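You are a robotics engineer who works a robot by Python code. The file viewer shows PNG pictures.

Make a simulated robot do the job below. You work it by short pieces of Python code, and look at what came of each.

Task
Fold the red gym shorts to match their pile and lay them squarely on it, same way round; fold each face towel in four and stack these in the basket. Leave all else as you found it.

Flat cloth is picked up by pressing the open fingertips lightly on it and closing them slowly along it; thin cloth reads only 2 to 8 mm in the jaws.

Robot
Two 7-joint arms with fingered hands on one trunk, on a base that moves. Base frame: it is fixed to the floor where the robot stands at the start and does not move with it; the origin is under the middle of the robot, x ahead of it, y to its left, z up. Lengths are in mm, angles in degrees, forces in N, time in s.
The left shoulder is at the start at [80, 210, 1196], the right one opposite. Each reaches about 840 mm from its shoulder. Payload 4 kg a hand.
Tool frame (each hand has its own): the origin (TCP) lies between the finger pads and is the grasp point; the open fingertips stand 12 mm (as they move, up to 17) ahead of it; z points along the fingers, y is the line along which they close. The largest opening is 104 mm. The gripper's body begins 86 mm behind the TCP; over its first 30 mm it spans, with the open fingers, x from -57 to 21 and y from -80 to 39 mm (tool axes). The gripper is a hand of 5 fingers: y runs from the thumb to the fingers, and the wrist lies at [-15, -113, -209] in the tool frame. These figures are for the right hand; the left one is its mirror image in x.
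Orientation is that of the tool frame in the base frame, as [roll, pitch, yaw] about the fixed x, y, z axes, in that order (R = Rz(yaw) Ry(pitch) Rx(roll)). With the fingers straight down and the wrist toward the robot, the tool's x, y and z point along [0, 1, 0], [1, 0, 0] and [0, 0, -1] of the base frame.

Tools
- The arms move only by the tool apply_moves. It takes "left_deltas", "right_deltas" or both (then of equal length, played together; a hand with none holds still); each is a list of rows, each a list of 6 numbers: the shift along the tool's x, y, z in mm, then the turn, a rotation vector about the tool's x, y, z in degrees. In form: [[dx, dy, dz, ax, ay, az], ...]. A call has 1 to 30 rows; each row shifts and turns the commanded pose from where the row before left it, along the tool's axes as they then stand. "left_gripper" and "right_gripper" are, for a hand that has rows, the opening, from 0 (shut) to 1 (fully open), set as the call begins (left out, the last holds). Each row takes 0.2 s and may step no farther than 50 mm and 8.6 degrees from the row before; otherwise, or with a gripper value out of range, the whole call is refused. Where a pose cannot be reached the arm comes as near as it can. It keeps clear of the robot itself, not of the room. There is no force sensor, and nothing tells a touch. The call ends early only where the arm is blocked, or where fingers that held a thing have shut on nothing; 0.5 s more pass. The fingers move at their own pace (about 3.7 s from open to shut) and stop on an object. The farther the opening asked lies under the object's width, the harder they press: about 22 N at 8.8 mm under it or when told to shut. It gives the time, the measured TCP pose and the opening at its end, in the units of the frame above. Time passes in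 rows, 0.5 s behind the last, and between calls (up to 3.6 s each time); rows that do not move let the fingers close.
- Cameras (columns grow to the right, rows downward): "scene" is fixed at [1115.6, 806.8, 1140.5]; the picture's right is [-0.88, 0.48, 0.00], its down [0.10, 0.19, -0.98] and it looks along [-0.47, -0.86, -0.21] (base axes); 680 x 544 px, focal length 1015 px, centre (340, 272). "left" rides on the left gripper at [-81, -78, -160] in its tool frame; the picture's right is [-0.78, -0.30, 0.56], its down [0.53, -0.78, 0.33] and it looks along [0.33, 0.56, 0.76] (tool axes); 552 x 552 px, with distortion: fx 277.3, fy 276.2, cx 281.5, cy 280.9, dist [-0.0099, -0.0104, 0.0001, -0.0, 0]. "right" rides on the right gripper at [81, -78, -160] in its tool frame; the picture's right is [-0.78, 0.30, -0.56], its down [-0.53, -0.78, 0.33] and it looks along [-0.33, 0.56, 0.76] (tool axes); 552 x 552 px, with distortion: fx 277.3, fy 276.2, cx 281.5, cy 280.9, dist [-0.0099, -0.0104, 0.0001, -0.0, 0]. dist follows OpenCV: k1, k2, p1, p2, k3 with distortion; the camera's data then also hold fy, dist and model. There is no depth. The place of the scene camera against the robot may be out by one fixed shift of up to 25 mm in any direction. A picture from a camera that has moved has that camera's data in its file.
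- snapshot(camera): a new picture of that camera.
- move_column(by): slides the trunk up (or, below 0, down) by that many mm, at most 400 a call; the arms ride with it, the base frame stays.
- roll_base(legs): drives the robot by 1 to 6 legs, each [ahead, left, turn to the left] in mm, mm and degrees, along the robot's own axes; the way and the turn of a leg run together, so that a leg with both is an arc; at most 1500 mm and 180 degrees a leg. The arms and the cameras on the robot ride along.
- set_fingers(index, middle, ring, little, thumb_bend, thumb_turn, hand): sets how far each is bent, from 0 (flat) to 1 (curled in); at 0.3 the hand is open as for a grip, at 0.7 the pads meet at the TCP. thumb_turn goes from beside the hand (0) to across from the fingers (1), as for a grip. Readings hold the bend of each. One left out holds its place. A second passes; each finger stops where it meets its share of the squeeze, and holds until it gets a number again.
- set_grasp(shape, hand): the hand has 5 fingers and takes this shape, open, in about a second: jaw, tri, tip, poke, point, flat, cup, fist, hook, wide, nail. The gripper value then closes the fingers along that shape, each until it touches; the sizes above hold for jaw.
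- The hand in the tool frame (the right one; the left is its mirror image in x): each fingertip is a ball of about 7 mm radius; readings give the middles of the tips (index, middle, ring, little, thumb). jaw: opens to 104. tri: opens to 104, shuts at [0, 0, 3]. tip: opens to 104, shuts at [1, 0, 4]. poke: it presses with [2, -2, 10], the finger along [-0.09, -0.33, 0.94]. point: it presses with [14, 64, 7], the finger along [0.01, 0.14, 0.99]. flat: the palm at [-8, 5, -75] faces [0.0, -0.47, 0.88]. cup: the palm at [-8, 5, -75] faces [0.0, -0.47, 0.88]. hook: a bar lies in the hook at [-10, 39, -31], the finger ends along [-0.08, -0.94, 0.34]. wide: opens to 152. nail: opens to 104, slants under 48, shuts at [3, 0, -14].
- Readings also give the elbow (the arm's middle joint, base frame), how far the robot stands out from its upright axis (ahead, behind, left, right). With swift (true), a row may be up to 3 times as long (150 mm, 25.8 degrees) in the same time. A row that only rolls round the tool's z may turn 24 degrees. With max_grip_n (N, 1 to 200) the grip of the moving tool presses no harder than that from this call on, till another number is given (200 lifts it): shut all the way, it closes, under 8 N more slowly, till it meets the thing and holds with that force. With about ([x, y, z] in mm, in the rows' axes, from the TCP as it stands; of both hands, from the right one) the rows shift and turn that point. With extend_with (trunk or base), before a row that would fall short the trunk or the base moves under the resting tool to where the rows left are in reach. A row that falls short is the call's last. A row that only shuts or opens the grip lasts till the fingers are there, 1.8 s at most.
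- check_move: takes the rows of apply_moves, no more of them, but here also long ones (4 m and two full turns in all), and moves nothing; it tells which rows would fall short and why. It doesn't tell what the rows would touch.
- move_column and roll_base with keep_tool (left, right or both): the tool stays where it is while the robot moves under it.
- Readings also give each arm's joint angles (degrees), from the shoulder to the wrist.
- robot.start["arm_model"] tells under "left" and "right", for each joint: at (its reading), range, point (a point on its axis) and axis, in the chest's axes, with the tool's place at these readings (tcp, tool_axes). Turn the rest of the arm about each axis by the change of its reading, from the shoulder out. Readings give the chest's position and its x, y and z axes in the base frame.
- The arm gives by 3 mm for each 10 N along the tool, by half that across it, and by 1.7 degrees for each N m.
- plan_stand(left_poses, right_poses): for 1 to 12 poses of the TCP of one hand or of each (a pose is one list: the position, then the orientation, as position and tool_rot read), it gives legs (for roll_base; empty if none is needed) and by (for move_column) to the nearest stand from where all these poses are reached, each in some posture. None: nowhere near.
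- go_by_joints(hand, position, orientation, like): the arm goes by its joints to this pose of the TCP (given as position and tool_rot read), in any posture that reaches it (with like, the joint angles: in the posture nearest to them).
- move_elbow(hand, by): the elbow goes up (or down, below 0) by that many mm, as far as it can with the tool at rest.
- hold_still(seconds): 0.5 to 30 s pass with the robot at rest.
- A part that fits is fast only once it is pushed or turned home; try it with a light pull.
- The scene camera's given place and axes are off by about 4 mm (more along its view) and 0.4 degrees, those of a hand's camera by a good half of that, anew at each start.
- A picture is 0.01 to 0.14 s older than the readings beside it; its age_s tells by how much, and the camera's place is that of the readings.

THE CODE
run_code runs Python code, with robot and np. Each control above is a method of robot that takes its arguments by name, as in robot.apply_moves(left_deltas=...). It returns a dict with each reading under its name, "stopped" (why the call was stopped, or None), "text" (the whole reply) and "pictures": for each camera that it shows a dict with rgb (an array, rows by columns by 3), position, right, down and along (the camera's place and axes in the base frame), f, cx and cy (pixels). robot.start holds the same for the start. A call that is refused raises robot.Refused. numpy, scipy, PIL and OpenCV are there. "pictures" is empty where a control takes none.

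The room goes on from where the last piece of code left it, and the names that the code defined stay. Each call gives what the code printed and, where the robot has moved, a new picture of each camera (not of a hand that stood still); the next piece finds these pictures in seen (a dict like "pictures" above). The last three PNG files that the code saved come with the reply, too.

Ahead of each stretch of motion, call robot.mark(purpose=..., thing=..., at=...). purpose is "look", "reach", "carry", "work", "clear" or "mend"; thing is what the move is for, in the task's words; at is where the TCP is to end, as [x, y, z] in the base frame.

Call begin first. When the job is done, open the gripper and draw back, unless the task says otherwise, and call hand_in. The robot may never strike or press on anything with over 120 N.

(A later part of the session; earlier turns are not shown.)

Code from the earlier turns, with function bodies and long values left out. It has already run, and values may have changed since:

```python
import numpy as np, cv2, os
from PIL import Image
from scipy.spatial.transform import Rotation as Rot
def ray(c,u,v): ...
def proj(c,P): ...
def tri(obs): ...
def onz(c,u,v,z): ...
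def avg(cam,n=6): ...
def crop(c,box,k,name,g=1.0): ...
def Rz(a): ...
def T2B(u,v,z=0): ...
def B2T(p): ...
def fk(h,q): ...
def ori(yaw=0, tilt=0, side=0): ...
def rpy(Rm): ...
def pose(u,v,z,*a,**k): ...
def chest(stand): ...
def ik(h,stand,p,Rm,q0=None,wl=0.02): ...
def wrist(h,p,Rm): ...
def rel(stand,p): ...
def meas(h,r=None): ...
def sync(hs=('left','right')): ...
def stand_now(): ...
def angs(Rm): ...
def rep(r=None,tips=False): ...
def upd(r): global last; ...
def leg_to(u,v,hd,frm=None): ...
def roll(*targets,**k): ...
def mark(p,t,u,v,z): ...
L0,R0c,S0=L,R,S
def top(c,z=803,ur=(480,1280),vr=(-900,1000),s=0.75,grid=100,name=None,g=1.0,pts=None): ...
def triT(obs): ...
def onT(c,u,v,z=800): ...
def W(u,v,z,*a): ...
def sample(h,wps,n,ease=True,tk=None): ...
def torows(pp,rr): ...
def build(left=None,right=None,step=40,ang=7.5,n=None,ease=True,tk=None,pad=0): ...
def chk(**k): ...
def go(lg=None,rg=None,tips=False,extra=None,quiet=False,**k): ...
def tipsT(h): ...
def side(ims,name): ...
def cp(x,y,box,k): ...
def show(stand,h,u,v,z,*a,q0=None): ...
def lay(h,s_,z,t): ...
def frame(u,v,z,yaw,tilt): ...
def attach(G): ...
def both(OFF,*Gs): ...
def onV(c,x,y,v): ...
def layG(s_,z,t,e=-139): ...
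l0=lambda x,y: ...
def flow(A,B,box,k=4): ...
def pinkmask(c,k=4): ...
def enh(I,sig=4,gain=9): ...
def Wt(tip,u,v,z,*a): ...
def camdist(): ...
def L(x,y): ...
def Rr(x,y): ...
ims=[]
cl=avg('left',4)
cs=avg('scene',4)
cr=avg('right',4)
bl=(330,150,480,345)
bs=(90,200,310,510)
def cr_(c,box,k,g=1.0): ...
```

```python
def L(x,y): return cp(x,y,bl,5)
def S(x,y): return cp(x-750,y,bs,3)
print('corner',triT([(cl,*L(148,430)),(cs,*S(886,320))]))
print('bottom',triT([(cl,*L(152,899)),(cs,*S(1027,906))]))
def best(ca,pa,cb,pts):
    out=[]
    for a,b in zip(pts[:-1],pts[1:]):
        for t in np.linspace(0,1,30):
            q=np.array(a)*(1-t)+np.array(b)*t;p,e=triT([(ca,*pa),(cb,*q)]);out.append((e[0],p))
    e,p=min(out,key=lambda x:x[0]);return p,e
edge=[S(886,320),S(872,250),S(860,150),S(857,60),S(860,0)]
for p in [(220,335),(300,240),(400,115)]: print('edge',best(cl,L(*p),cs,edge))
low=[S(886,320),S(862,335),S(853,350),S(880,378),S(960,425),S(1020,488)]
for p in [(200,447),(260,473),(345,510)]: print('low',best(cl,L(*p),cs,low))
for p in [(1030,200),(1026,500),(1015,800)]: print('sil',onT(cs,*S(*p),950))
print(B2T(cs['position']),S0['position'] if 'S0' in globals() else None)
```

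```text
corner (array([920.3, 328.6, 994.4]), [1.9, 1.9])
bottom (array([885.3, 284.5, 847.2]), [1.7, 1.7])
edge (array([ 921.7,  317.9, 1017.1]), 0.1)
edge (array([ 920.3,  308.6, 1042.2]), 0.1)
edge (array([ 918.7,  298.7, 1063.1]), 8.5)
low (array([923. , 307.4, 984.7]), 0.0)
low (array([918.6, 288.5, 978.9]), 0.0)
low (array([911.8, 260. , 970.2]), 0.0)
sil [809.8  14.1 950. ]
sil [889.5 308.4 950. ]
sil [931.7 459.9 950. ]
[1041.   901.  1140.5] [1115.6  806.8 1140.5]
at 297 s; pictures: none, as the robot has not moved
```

```python
mark('reach','green face towel, hanging corner',922,308,1007)
k=dict(left=[W(890,420,1035,0,3,-62),W(921,362,1030,0,0,-67)],n=7)
rr=chk(**k)
if 'every row' in rr['text']:
    go(**k,lg=0.3)
    cl=avg('left',3);cs=avg('scene',3)
    side([cr_(cl,(200,150,450,420),3,0.7),cr_(cs,(60,130,360,430),3,0.6)],'c.png')
```

```text
7 rows: every row is in reach
left fingertips at the last pose, as now bent (base frame): [[987.0, 271.0, 1034.0], [987.0, 278.0, 1019.0], [987.0, 287.0, 1005.0], [991.0, 306.0, 996.0], [909.0, 281.0, 1029.0]]
t 299.6 stopped None stand (np.float64(349.6), np.float64(331.1), -0.3, 1193.2)
  l [ 921.   361.4 1030.4] [  0.1  -0.2 -67. ] dev [ 0.  -0.6  0.4] w 31.6 q [  46   94 -113   93   48    7  118] el [ 625.  769. 1220.]
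  r [ 878.   249.7 1200.5] [45.1 30.1  0.1] dev [-0.2  0.1  0. ] w 0.0 q [ 48  84 -54 104  83 -59   8] el [ 613. -113. 1151.]
at 301 s; pictures: scene, left, c.png
```

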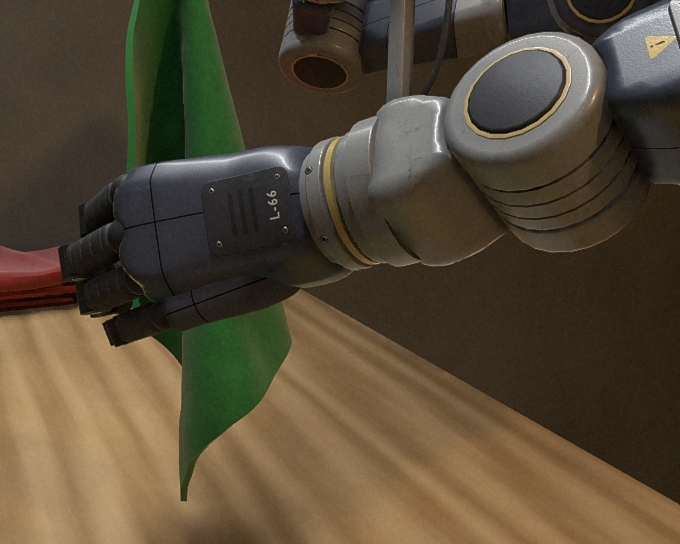

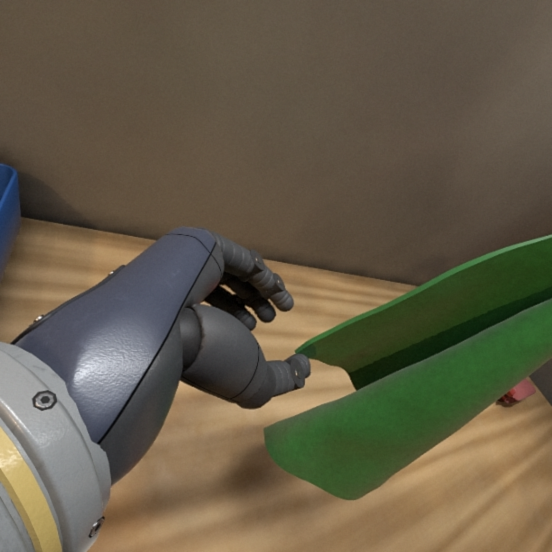

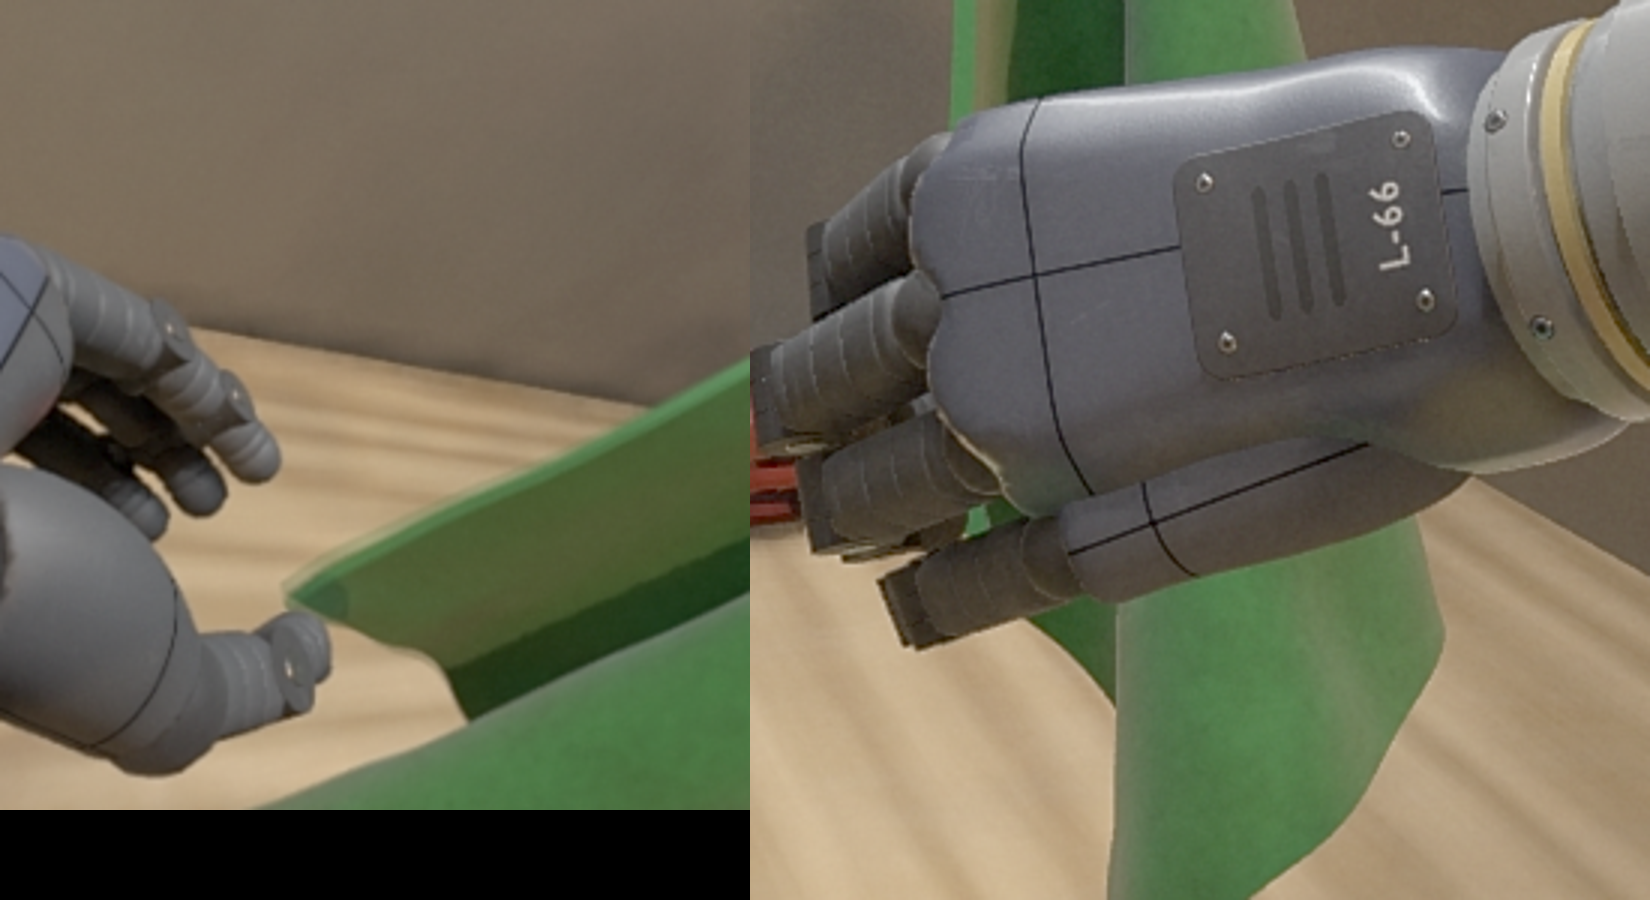

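```python
pp=proj(cl,T2B(920.3,328.6,994.4)[None])[0];print(pp, cp(288,595,(200,150,450,420),3))
if np.linalg.norm(pp-np.array(cp(288,595,(200,150,450,420),3)))<9:
    go(left=[W(921,307,1007,0,0,-67)],n=4,quiet=True)
    go(left=[W(921,307,1007,0,0,-67)],n=1,lg=0,tips=True)
    cl=avg('left',2);cs=avg('scene',2)
    side([cr_(cl,(200,150,450,420),3,0.7),cr_(cs,(60,130,360,430),3,0.6)],'c.png')
```

```text
[296.19821272 353.19750989] (295.6666666666667, 348.0)
t 304.6 stopped None stand (np.float64(349.6), np.float64(331.1), -0.3, 1193.2)
  l [ 921.1  306.6 1007.4] [  0.   -0.1 -67. ] dev [ 0.1 -0.4  0.4] w 0.0 q [  41   81 -106   91   44   -4  112] el [ 645.  749. 1152.]
    tips [[-6.1, 5.0, 4.9], [11.4, 4.5, 4.2], [26.6, -1.4, -0.2], [42.2, 1.9, -11.5], [1.1, -7.6, 3.8]] [0.69, 0.7, 0.72, 0.72, 0.7, 1.0]
  r [ 878.3  249.5 1200.2] [45.1 30.1  0.1] dev [ 0.1 -0.1 -0.3] w 0.0 q [ 48  84 -55 104  83 -59   8] el [ 613. -113. 1151.]
    tips [[8.6, 9.4, 6.5], [-9.9, -6.6, 0.4], [-28.2, -1.4, 0.8], [-42.4, 1.8, -12.1], [1.7, -4.8, 3.1]] [0.65, 0.74, 0.72, 0.72, 0.7, 1.0]
at 305 s; pictures: scene, left, c.png
```

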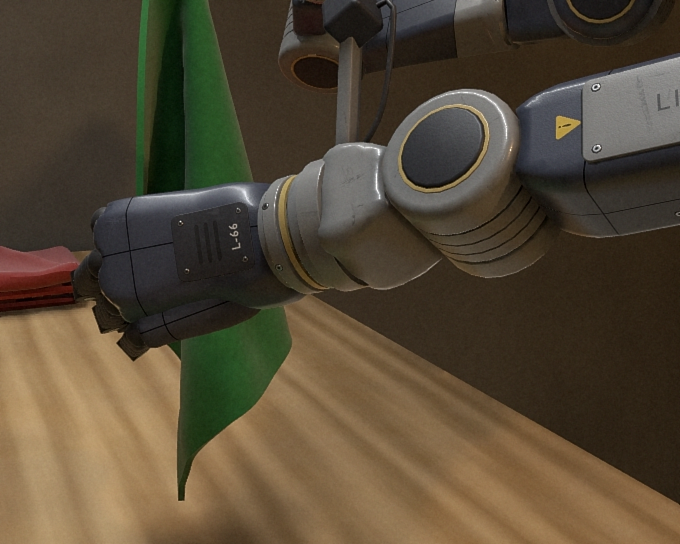

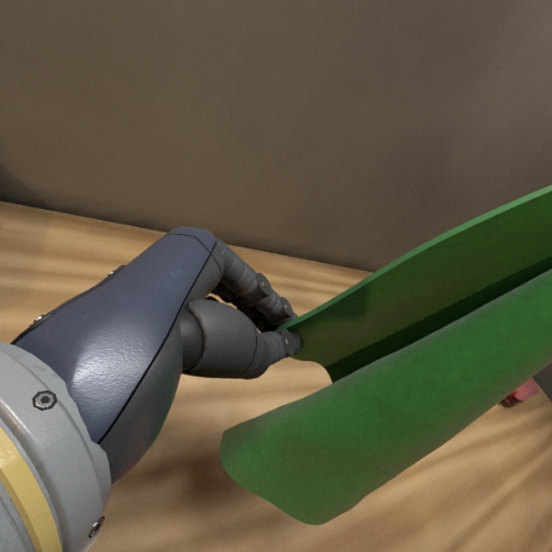

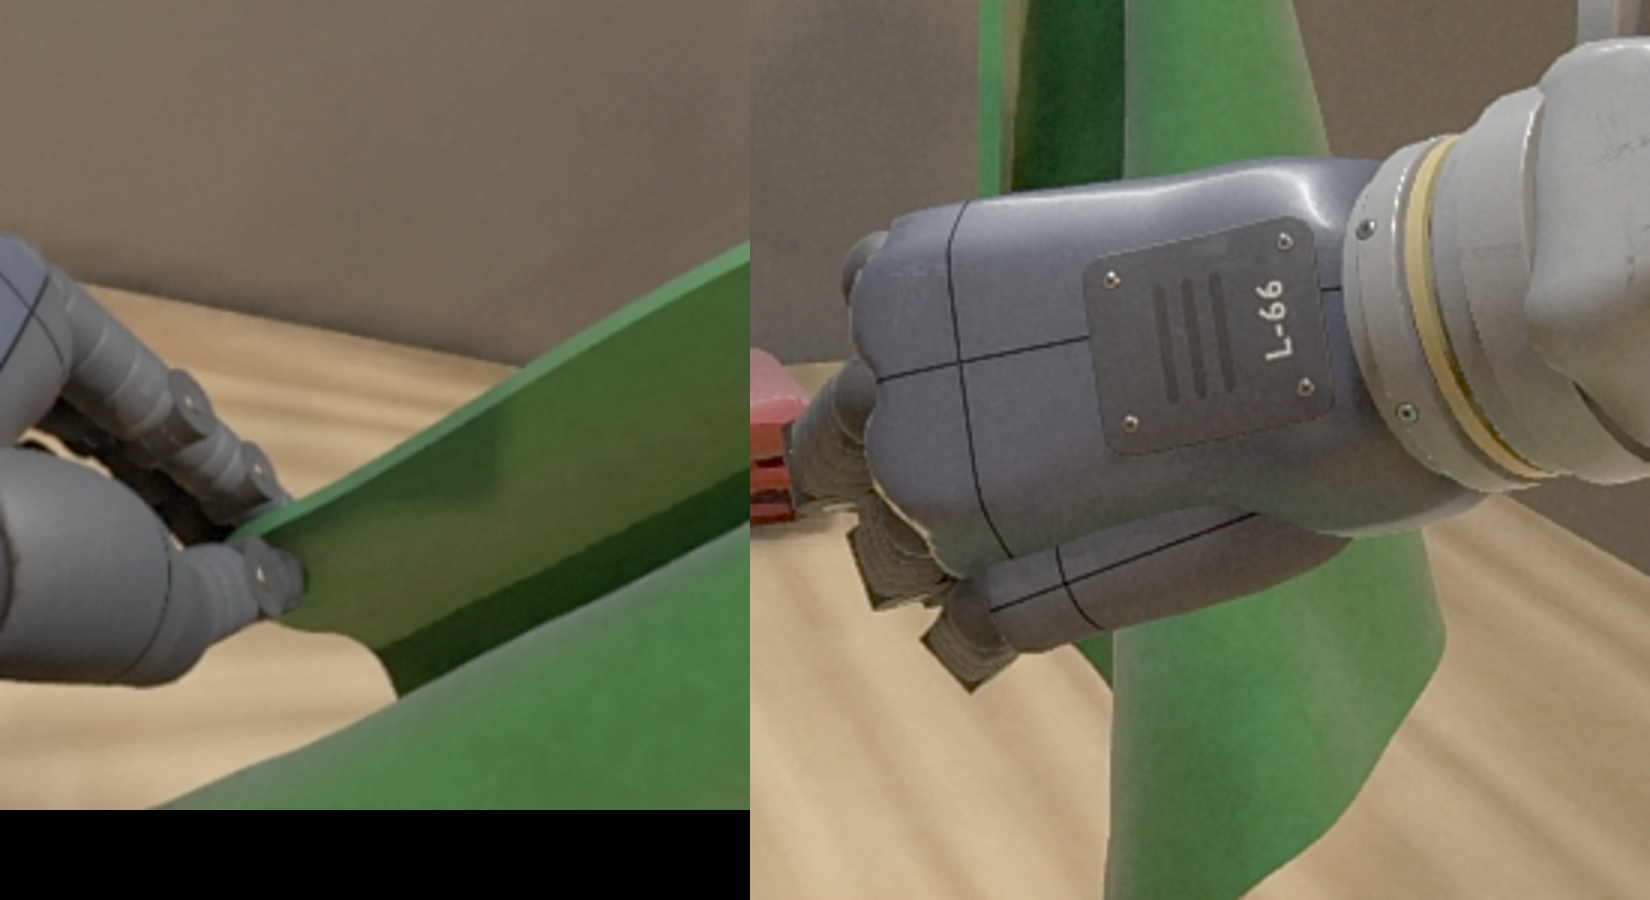

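```python
st=(349.6,331.1,-0.3,1194)
for (v,z,t) in [(310,1110,0),(400,1070,0),(250,930,-10),(250,930,10),(440,822,30),(440,822,-30),(200,822,30),(200,822,-30)]:
    show(st,'left',915,v,z,-90,t,0)
    show(st,'right',712,v,z,90,-t,0)
```

```text
l [ 915  310 1110] (-90, 0, 0) err 0.0 q [   5  121 -133   49   -4   69  110] d 531 el [ 675.  577. 1362.]
r [ 712  310 1110] (90, 0, 0) err 0.0 q [ 33  87 -60 105 106 -84 -15] d 334 el [ 666.  -58. 1171.]
l [ 915  400 1070] (-90, 0, 0) err 0.0 q [  18  120 -131   57   -5   68  101] d 509 el [ 665.  634. 1355.]
r [ 712  400 1070] (90, 0, 0) err 0.0 q [ 18  86 -69 100  96 -75  -9] d 354 el [ 703.    8. 1168.]
l [915 250 930] (-90, -10, 0) err 0.0 q [ -12  103 -147   41   -8   56  112] d 547 el [ 712.  491. 1280.]
r [712 250 930] (90, 10, 0) err 0.0 q [ 61  58 -86 110  95 -71 -48] d 312 el [ 531. -110. 1035.]
l [915 250 930] (-90, 10, 0) err 0.0 q [   2   99 -134   50    2   48   94] d 528 el [ 722.  566. 1254.]
r [712 250 930] (90, -10, 0) err 0.0 q [ 46  74 -88 111  88 -74 -28] d 308 el [ 612.  -99. 1110.]
l [915 440 822] (-90, 30, 0) err 0.0 q [  25   73 -128   30    8   75   60] d 569 el [ 686.  678. 1118.]
r [712 440 822] (90, -30, 0) err 0.0 q [-10  69 -91  72  72 -76  -8] d 464 el [ 707.  148. 1090.]
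l [915 440 822] (-90, -30, 0) err 0.0 q [ 13  76 -95  49  89 -73 -54] d 531 el [ 708.  626. 1125.]
r [712 440 822] (90, 30, 0) err 0.0 q [ 39  30 -88  87  89 -47 -69] d 407 el [530.  10. 935.]
l [915 200 822] (-90, 30, 0) err 0.0 q [  -3   71 -123   26   14   55   68] d 577 el [ 716.  541. 1106.]
r [712 200 822] (90, -30, 0) err 0.0 q [  39   73 -107  103   72  -72  -22] d 341 el [ 638.  -76. 1114.]
l [915 200 822] (-90, -30, 0) err 20.4 q [-33  77 -73   2  79 -71 -56] d 626 el [ 681.  396. 1122.]
r [712 200 822] (90, 30, 0) err 0.0 q [ 82  33 -90  87 101 -84 -90] d 409 el [429. -44. 944.]
at 305 s; pictures: none, as the robot has not moved
```

```python
PH=22;ex=np.array([np.cos(np.radians(PH)),np.sin(np.radians(PH))]);nn=np.array([-ex[1],ex[0]])
C0=np.array([805.,450.])
def FP(n,z,t=0,half=101,C=None,e=0,ry=98):
    c=(C0 if C is None else C)+n*nn+e*ex
    a=c+half*ex;b=c-half*ex
    return W(a[0],a[1],z,PH-90,t,0),W(b[0],b[1],z,ry,-t,0)
for n,z,t in [(0,1100,0),(-150,925,-10),(-15,824,22)]:
    c=C0+n*nn;a=c+101*ex;b=c-101*ex
    show(st,'left',a[0],a[1],z,PH-90,t,0);show(st,'right',b[0],b[1],z,98,-t,0)
l,r_=FP(0,1100)
k=dict(left=[W(915,390,1045,-35,0,-35),l],right=[W(790,325,1170,72,15,0),r_],n=14,tk=[0,.5,1])
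rr=chk(**k)
P1=sample('left',k['left'],14,True,k['tk'])[0];P2=sample('right',k['right'],14,True,k['tk'])[0]
print(np.linalg.norm(P1-P2,axis=1).round())
```

```text
l [ 899.  488. 1100.] (-68, 0, 0) err 0.0 q [  41  124 -114   73  -18   58  121] d 460 el [ 600.  716. 1369.]
r [ 711.  412. 1100.] (98, 0, 0) err 0.0 q [ 14  89 -64  94 101 -80 -17] d 381 el [ 713.   33. 1179.]
l [955. 349. 925.] (-68, -10, 0) err 0.0 q [ 12  81 -83  50  93 -67 -34] d 528 el [ 714.  622. 1147.]
r [768. 273. 925.] (98, 10, 0) err 0.0 q [ 44  58 -75  92  97 -78 -58] d 386 el [ 591.  -68. 1030.]
l [904. 474. 824.] (-68, 22, 0) err 0.0 q [  43   82 -128   64    6   38   67] d 487 el [ 638.  754. 1162.]
r [717. 398. 824.] (98, -22, 0) err 0.0 q [  5  68 -93  83  73 -70 -19] d 422 el [ 701.   76. 1082.]
17 rows: every row is in reach
left fingertips at the last pose, as now bent (base frame): [[934.0, 401.0, 1095.0], [949.0, 406.0, 1096.0], [963.0, 416.0, 1100.0], [979.0, 418.0, 1112.0], [936.0, 415.0, 1096.0]]
right fingertips at the last pose, as now bent (base frame): [[735.0, 357.0, 1094.0], [755.0, 342.0, 1100.0], [772.0, 349.0, 1100.0], [787.0, 353.0, 1113.0], [743.0, 344.0, 1097.0]]
[206. 205. 203. 200. 197. 193. 190. 188. 187. 187. 188. 190. 194. 198.
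 202.]
at 305 s; pictures: scene
```

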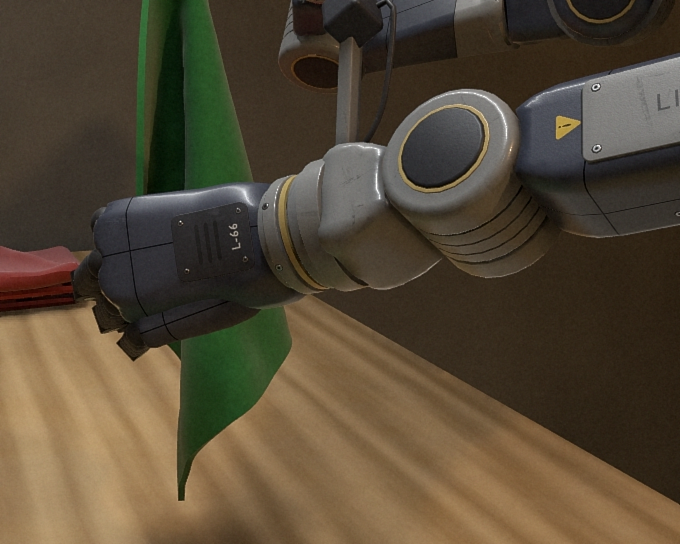

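```python
mark('work','green face towel, spread',805,450,1100)
go(**k,tips=True)
cl=avg('left',2);cr=avg('right',2)
side([cr_(cl,(0,0,552,552),1,0.7).resize((830,830)),cr_(cr,(0,0,552,552),1,0.7).resize((830,830))],'c.png')
```

```text
t 310.3 stopped None stand (np.float64(349.6), np.float64(331.1), -0.3, 1193.0)
  l [ 898.4  488.4 1100.7] [-68.3   0.1  -0.1] dev [-0.2  0.6  0.7] w 0.0 q [ 40  87 -59  74  99 -88 -33] el [ 650.  746. 1166.]
    tips [[-4.7, 4.6, 4.7], [11.4, 4.5, 4.2], [26.6, -1.4, -0.2], [42.2, 1.9, -11.5], [1.5, -6.1, 2.6]] [0.69, 0.7, 0.72, 0.72, 0.7, 1.0]
  r [ 711.7  413.2 1099.7] [97.8 -0.  -0.2] dev [ 0.3  1.  -0.3] w 0.0 q [ 15  91 -66  95 104 -78 -16] el [ 714.   25. 1192.]
    tips [[8.6, 9.4, 6.5], [-9.9, -6.6, 0.4], [-28.2, -1.4, 0.8], [-42.4, 1.8, -12.1], [0.6, -3.4, 2.6]] [0.65, 0.74, 0.72, 0.72, 0.7, 1.0]
at 313 s; pictures: scene, right, left, c.png
```

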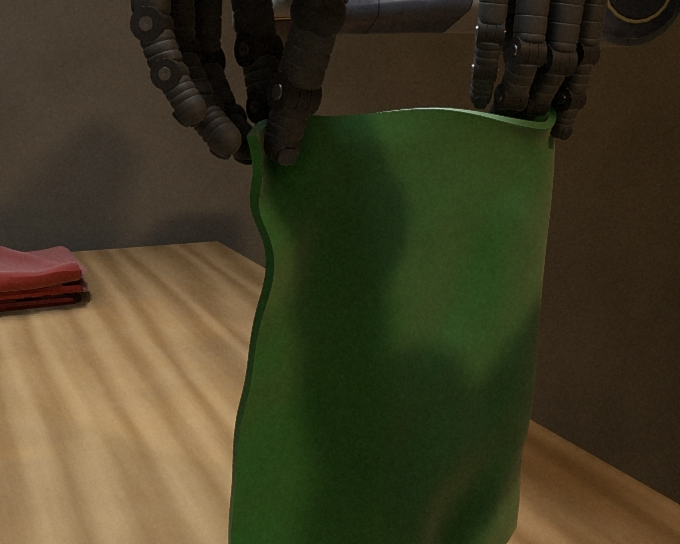

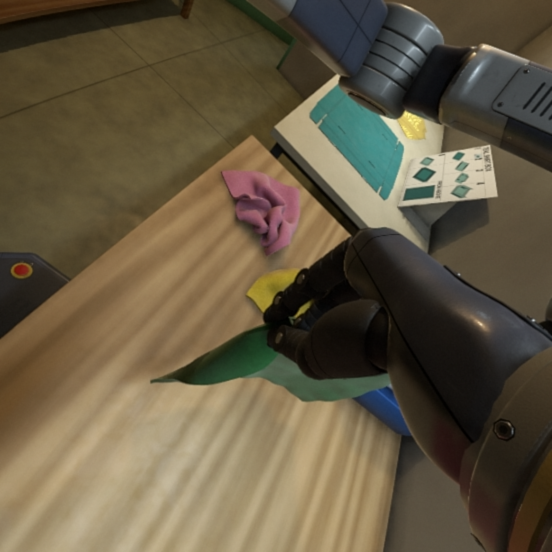

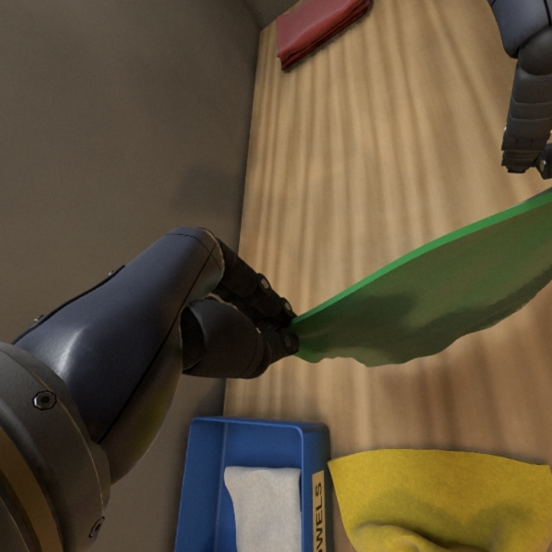

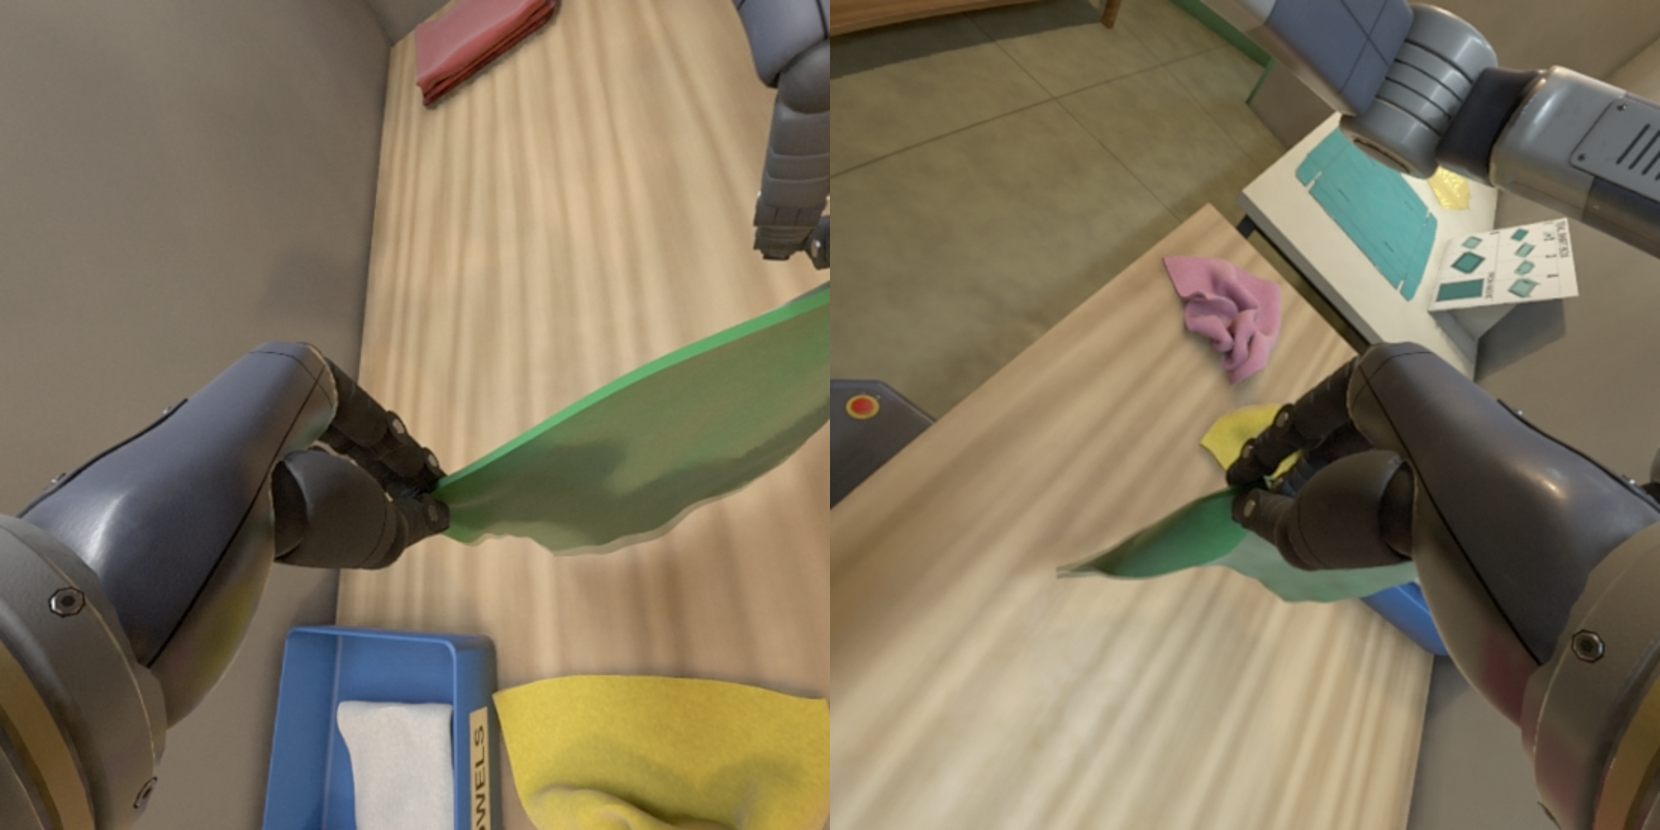

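```python
cl=avg('left',3);cr=avg('right',3);cs=avg('scene',3)
side([cr_(cr,(130,280,400,430),4,0.6),cr_(cs,(440,60,620,240),4,0.5)],'c.png')
side([cr_(cs,(200,400,560,544),3,0.5),cr_(cl,(270,170,552,390),3,0.6)],'d.png')
```

```text
at 313 s; pictures: c.png, d.png
```

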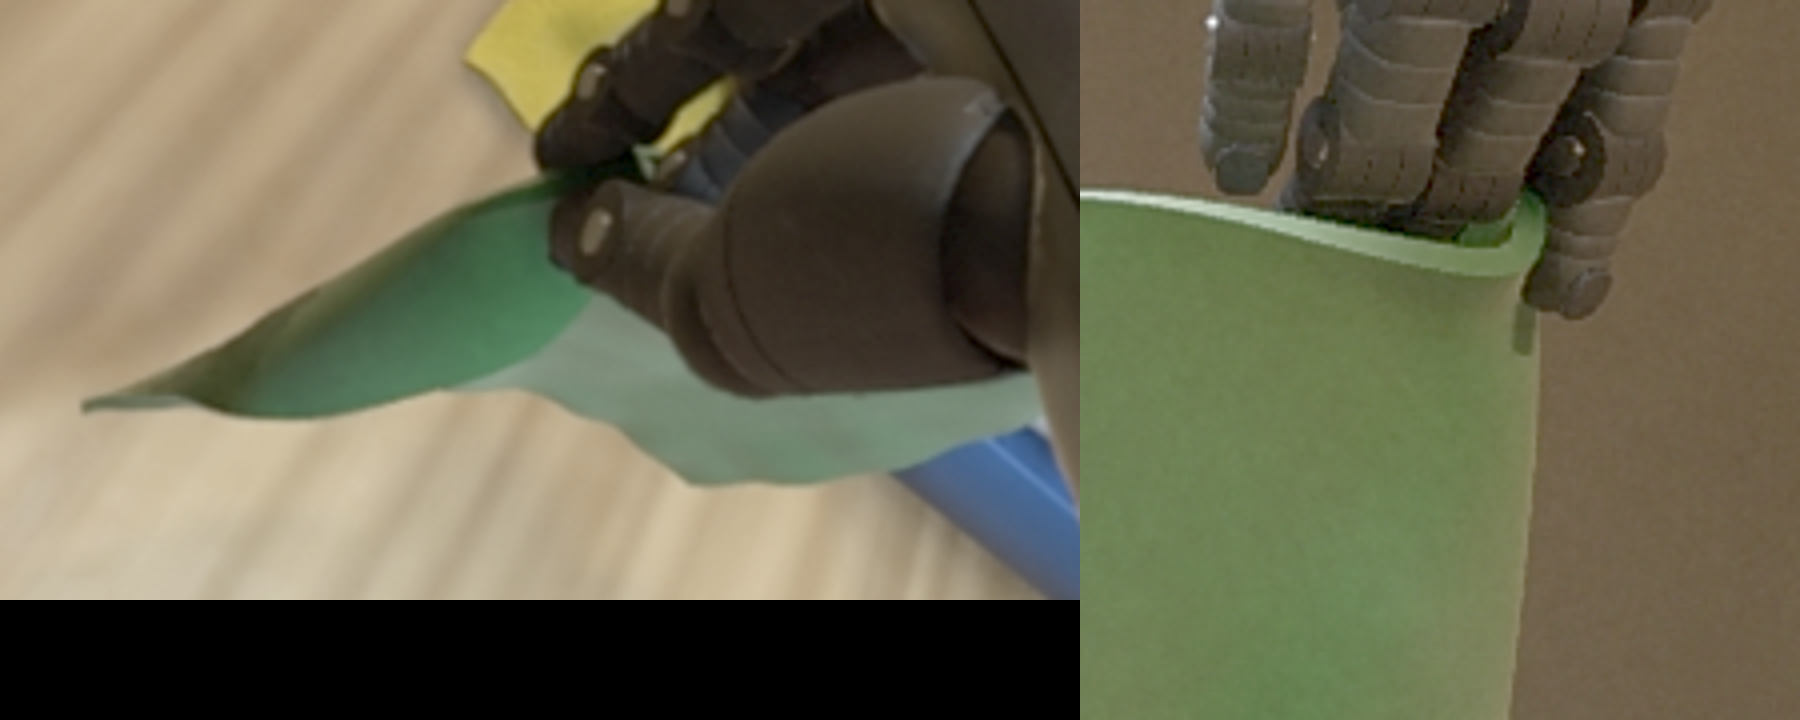

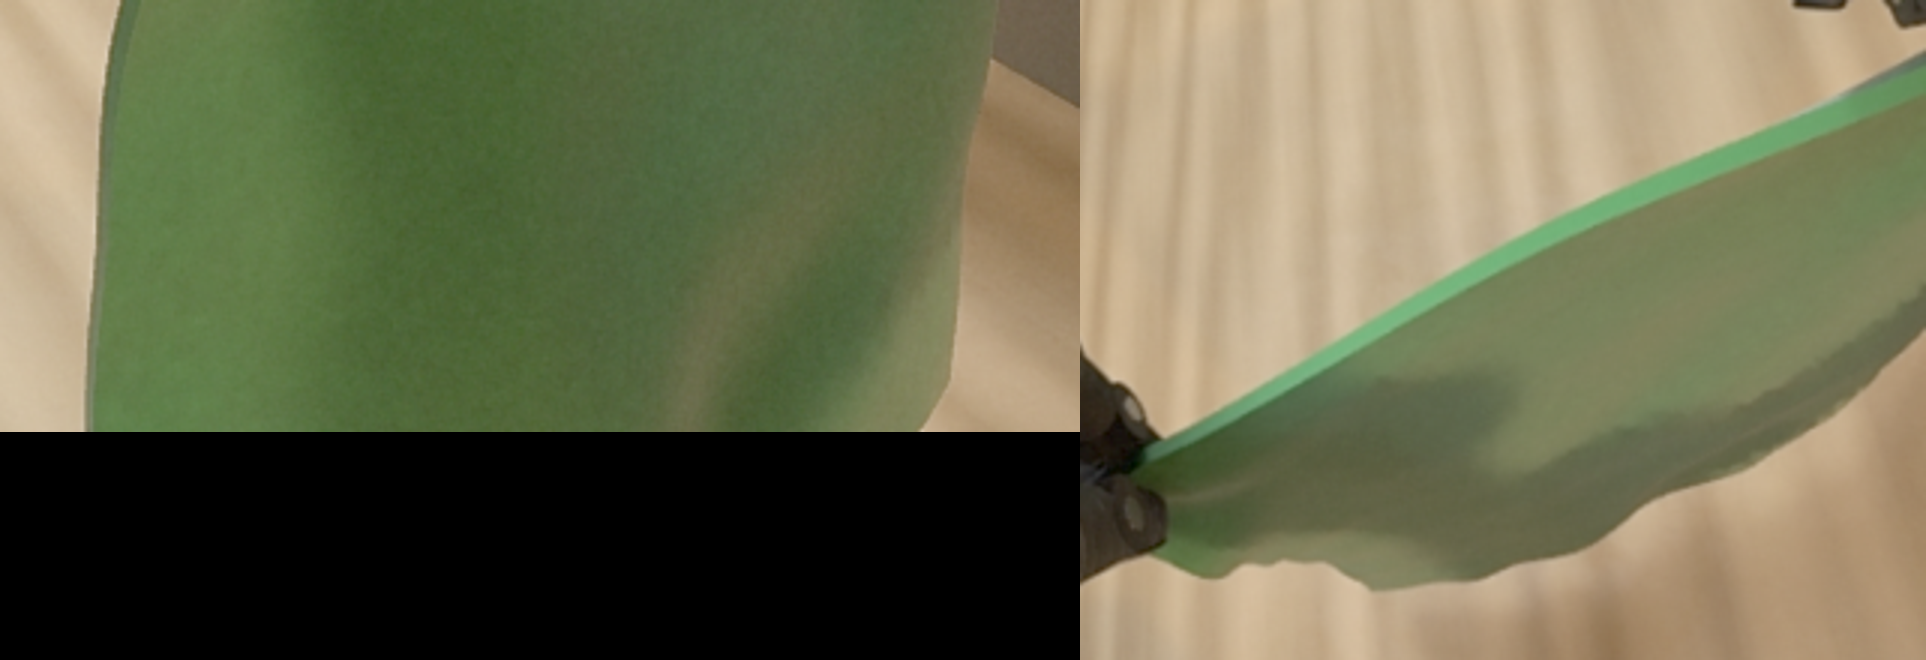

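```python
b=C0-119*ex
k=dict(right=[W(b[0],b[1],1100,35,0,0)],n=9)
rr=chk(**k)
if 'every row' in rr['text']:
    go(**k,tips=True)
    cl=avg('left',2);cr=avg('right',2);cs=avg('scene',2)
    side([cr_(cr,(60,180,420,500),3,0.6),cr_(cs,(440,40,680,330),3,0.5)],'c.png')
    print(proj(cr,S0['position'][None]))
```

```text
12 rows: every row is in reach
right fingertips at the last pose, as now bent (base frame): [[730.0, 356.0, 1094.0], [726.0, 331.0, 1099.0], [740.0, 319.0, 1099.0], [750.0, 307.0, 1113.0], [723.0, 342.0, 1098.0]]
t 315.5 stopped None stand (np.float64(349.6), np.float64(331.1), -0.3, 1192.5)
  l [ 897.1  487.4 1100.1] [-68.2   0.1  -0.4] dev [-1.5 -0.4  0.1] w 0.0 q [ 40  87 -59  74  99 -88 -33] el [ 649.  746. 1165.]
    tips [[-4.7, 4.6, 4.7], [11.4, 4.5, 4.2], [26.6, -1.4, -0.2], [42.2, 1.9, -11.5], [1.5, -6.1, 2.6]] [0.69, 0.7, 0.72, 0.72, 0.7, 1.0]
  r [ 696.8  407.3 1100.1] [35.2  0.6 -0.1] dev [2.1 1.9 0.1] w 0.0 q [ 11 109 -74 113  78 -83  71] el [ 705.   45. 1286.]
    tips [[10.4, 11.3, 5.3], [-9.0, -3.8, 1.2], [-28.2, -1.4, 0.8], [-42.4, 1.8, -12.1], [2.3, -1.2, 2.9]] [0.62, 0.73, 0.72, 0.72, 0.7, 1.0]
[[298.10712476 -57.55521257]]
at 316 s; pictures: scene, right, c.png
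```

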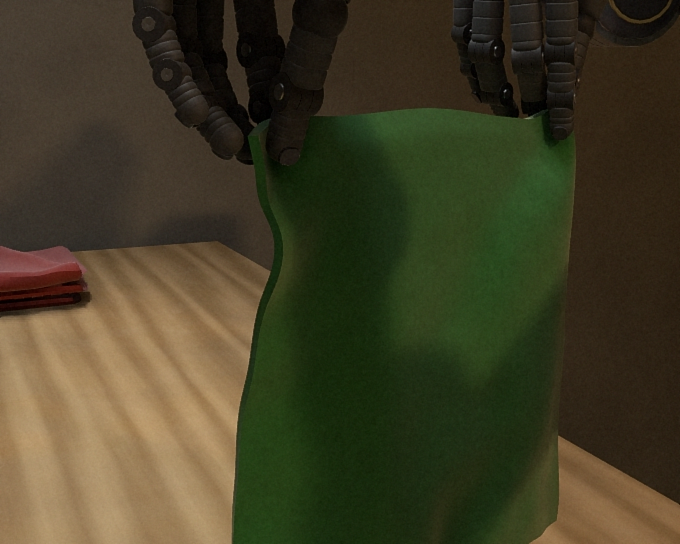

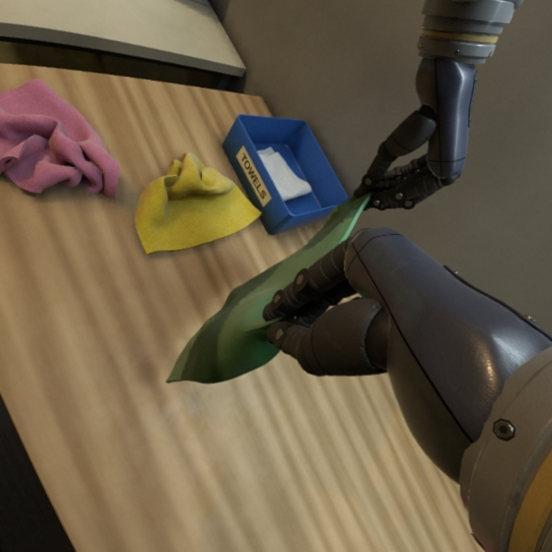

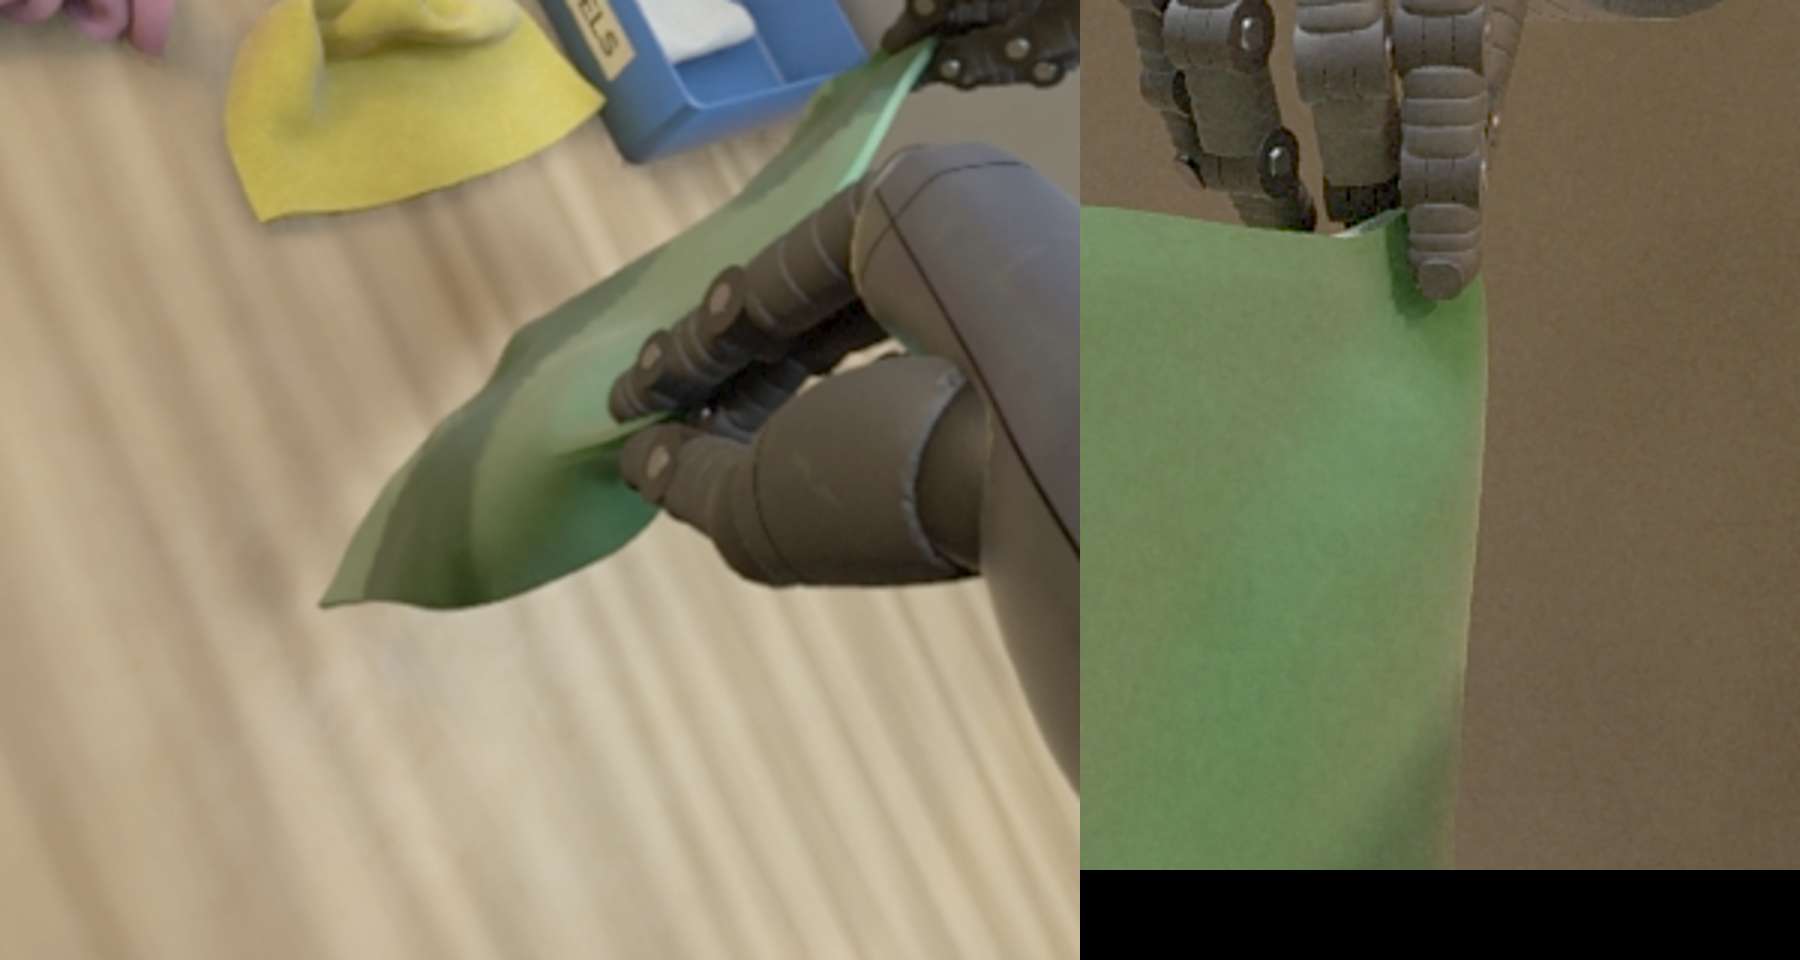

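```python
EX=T2B(ex[0],ex[1],0)
RL0=ori(PH-90,0,0);RR0=ori(35,0,0)
def FP(n,z,t=0,e=0,dl=(0,0),dr=(0,0),hl=100,hr=113):
    c=C0+n*nn+e*ex;a=c+(hl+dl[0])*ex+dl[1]*nn;b=c-(hr-dr[0])*ex+dr[1]*nn
    Q=Rot.from_rotvec(-np.radians(t)*EX).as_matrix()
    return (T2B(a[0],a[1],z),Q@RL0),(T2B(b[0],b[1],z),Q@RR0)
def two(*ps): return dict(left=[p[0] for p in ps],right=[p[1] for p in ps])
mark('work','green face towel, first fold',865,300,925)
k=dict(**two(FP(-25,1064,0),FP(-100,995,-3),FP(-170,927,-3)),n=13)
rr=chk(**k)
if 'every row' in rr['text']:
    go(**k,tips=True)
    cl=avg('left',3);cr=avg('right',3);cs=avg('scene',2)
    side([top(cl,805,(600,1050),(200,650),1.8,50,g=0.7),top(cr,805,(600,1050),(200,650),1.8,50,g=0.7)],'c.png')
```

```text
13 rows: every row is in reach
left fingertips at the last pose, as now bent (base frame): [[983.0, 239.0, 922.0], [998.0, 243.0, 923.0], [1012.0, 254.0, 928.0], [1028.0, 255.0, 940.0], [986.0, 251.0, 925.0]]
right fingertips at the last pose, as now bent (base frame): [[788.0, 197.0, 922.0], [784.0, 173.0, 926.0], [796.0, 158.0, 925.0], [807.0, 146.0, 938.0], [781.0, 184.0, 926.0]]
t 319.1 stopped None stand (np.float64(349.6), np.float64(331.1), -0.3, 1191.4)
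  l [961.5 328.1 927.3] [-68.2  -3.    0.1] dev [ 0.1 -1.7  0.3] w 0.0 q [ 14  76 -72  54  86 -66 -34] el [ 708.  625. 1110.]
    tips [[-4.7, 4.6, 4.7], [11.4, 4.5, 4.2], [26.6, -1.4, -0.2], [42.2, 1.9, -11.5], [1.5, -6.1, 2.6]] [0.69, 0.7, 0.72, 0.72, 0.7, 1.0]
  r [764.7 249.1 927.3] [35.2  0.9  2.8] dev [ 0.8 -0.9  0.3] w 0.0 q [  51   85 -102  121   55  -52   46] el [ 600. -126. 1169.]
    tips [[10.4, 11.3, 5.3], [-9.1, -5.4, 1.3], [-28.2, -1.4, 0.8], [-42.4, 1.8, -12.1], [2.3, -1.2, 2.9]] [0.62, 0.73, 0.72, 0.72, 0.7, 1.0]
at 319 s; pictures: scene, right, left, c.png
```

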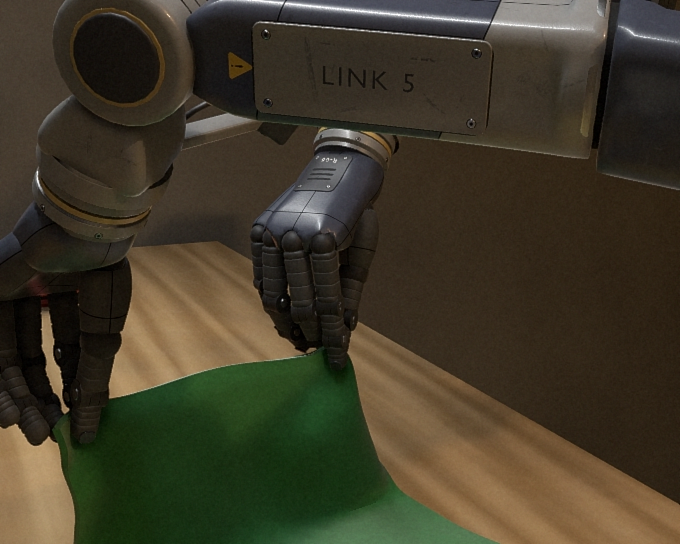

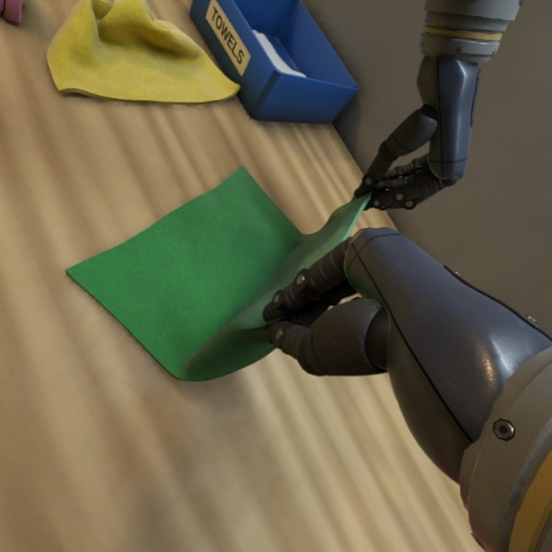

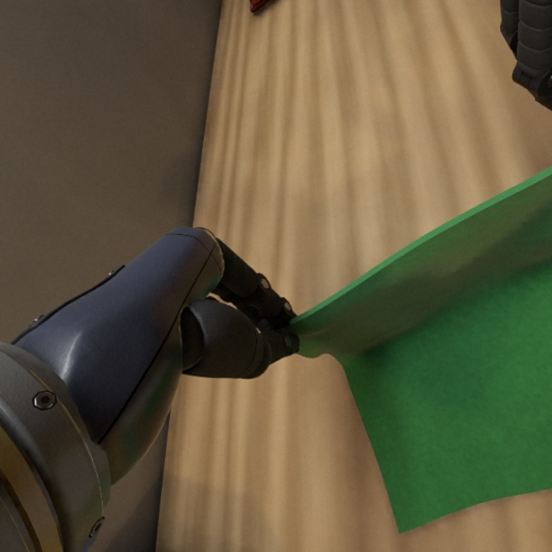

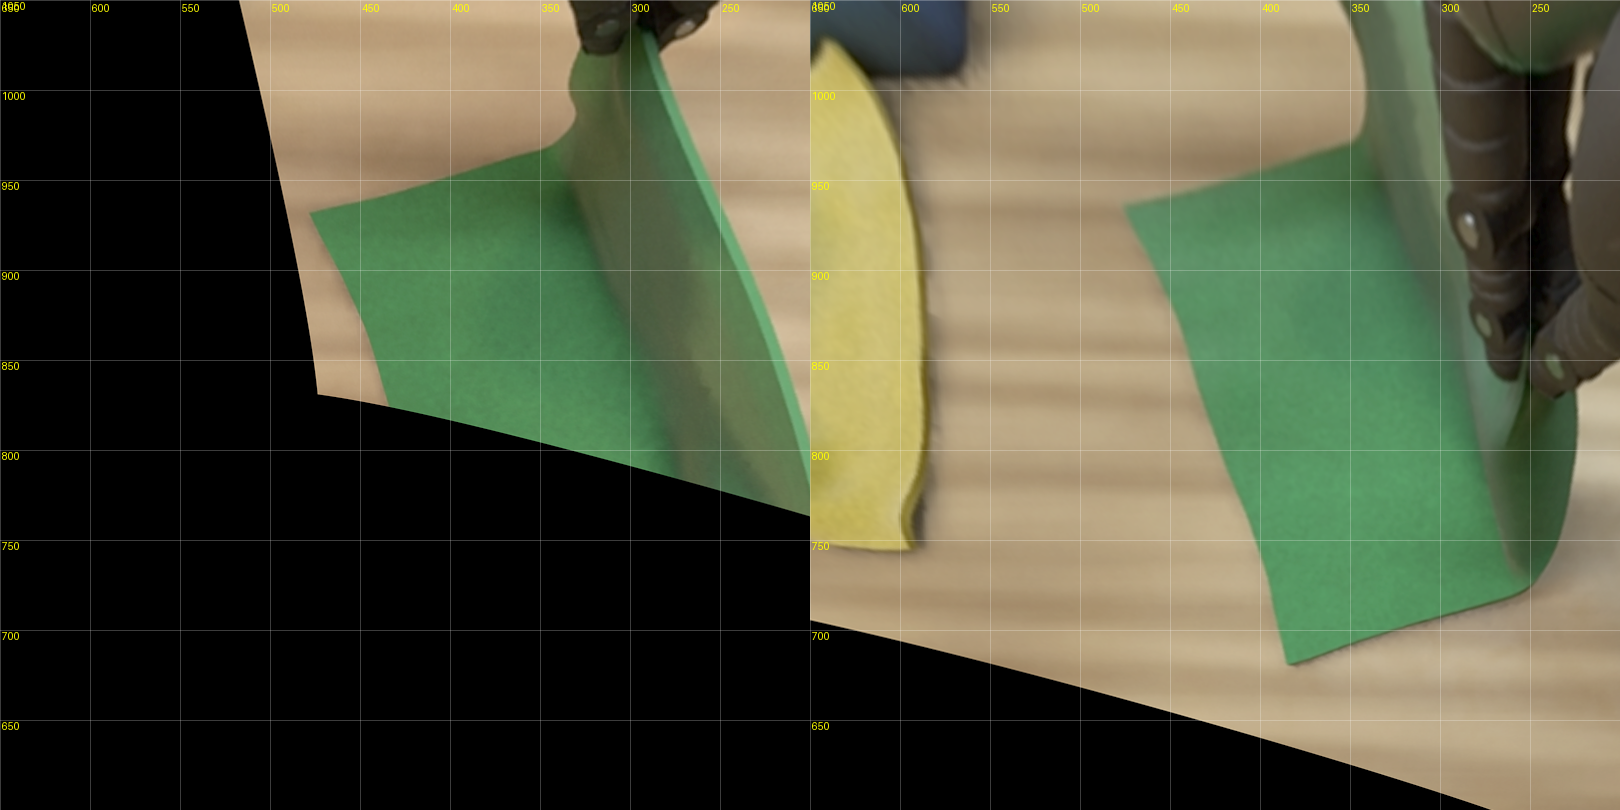

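```python
k=dict(**two(FP(-115,910,5,e=4,dl=(0,-3),dr=(0,3)),FP(-68,866,15,e=8,dl=(0,-6),dr=(0,6)),FP(-41,825,22,e=10,dl=(0,-8),dr=(0,8))),n=10)
mark('work','green face towel, first fold',825,412,825)
rr=chk(**k)
if 'every row' in rr['text']:
    go(**k,tips=True)
    cl=avg('left',3);cr=avg('right',3)
    side([top(cl,808,(600,1050),(200,650),1.8,50,g=0.7),top(cr,808,(600,1050),(200,650),1.8,50,g=0.7)],'c.png')
```

```text
10 rows: every row is in reach
left fingertips at the last pose, as now bent (base frame): [[958.0, 356.0, 823.0], [973.0, 361.0, 824.0], [986.0, 372.0, 825.0], [1001.0, 378.0, 838.0], [961.0, 368.0, 821.0]]
right fingertips at the last pose, as now bent (base frame): [[758.0, 328.0, 815.0], [753.0, 307.0, 828.0], [765.0, 293.0, 835.0], [774.0, 287.0, 852.0], [751.0, 317.0, 823.0]]
t 322.0 stopped None stand (np.float64(349.6), np.float64(331.1), -0.3, 1192.5)
  l [925.4 445.9 824.8] [-68.   22.1   0.2] dev [ 0.1  0.1 -0.2] w 0.0 q [ 42  46 -66  62  97 -59 -74] el [576. 696. 979.]
    tips [[-4.7, 4.6, 4.7], [11.4, 4.5, 4.2], [26.6, -1.4, -0.2], [42.2, 1.9, -11.5], [1.5, -6.1, 2.6]] [0.69, 0.7, 0.72, 0.72, 0.7, 1.0]
  r [722.3 381.7 825.2] [ 34.3  -4.6 -21.5] dev [0.4 0.9 0.2] w 0.0 q [  -2   72 -111  102   31  -86   74] el [ 718.  110. 1108.]
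    tips [[8.9, 11.4, 5.9], [-9.1, -5.4, 1.3], [-28.2, -1.4, 0.8], [-42.4, 1.8, -12.1], [2.3, -1.2, 2.9]] [0.62, 0.73, 0.72, 0.72, 0.7, 1.0]
at 322 s; pictures: scene, right, left, c.png
```

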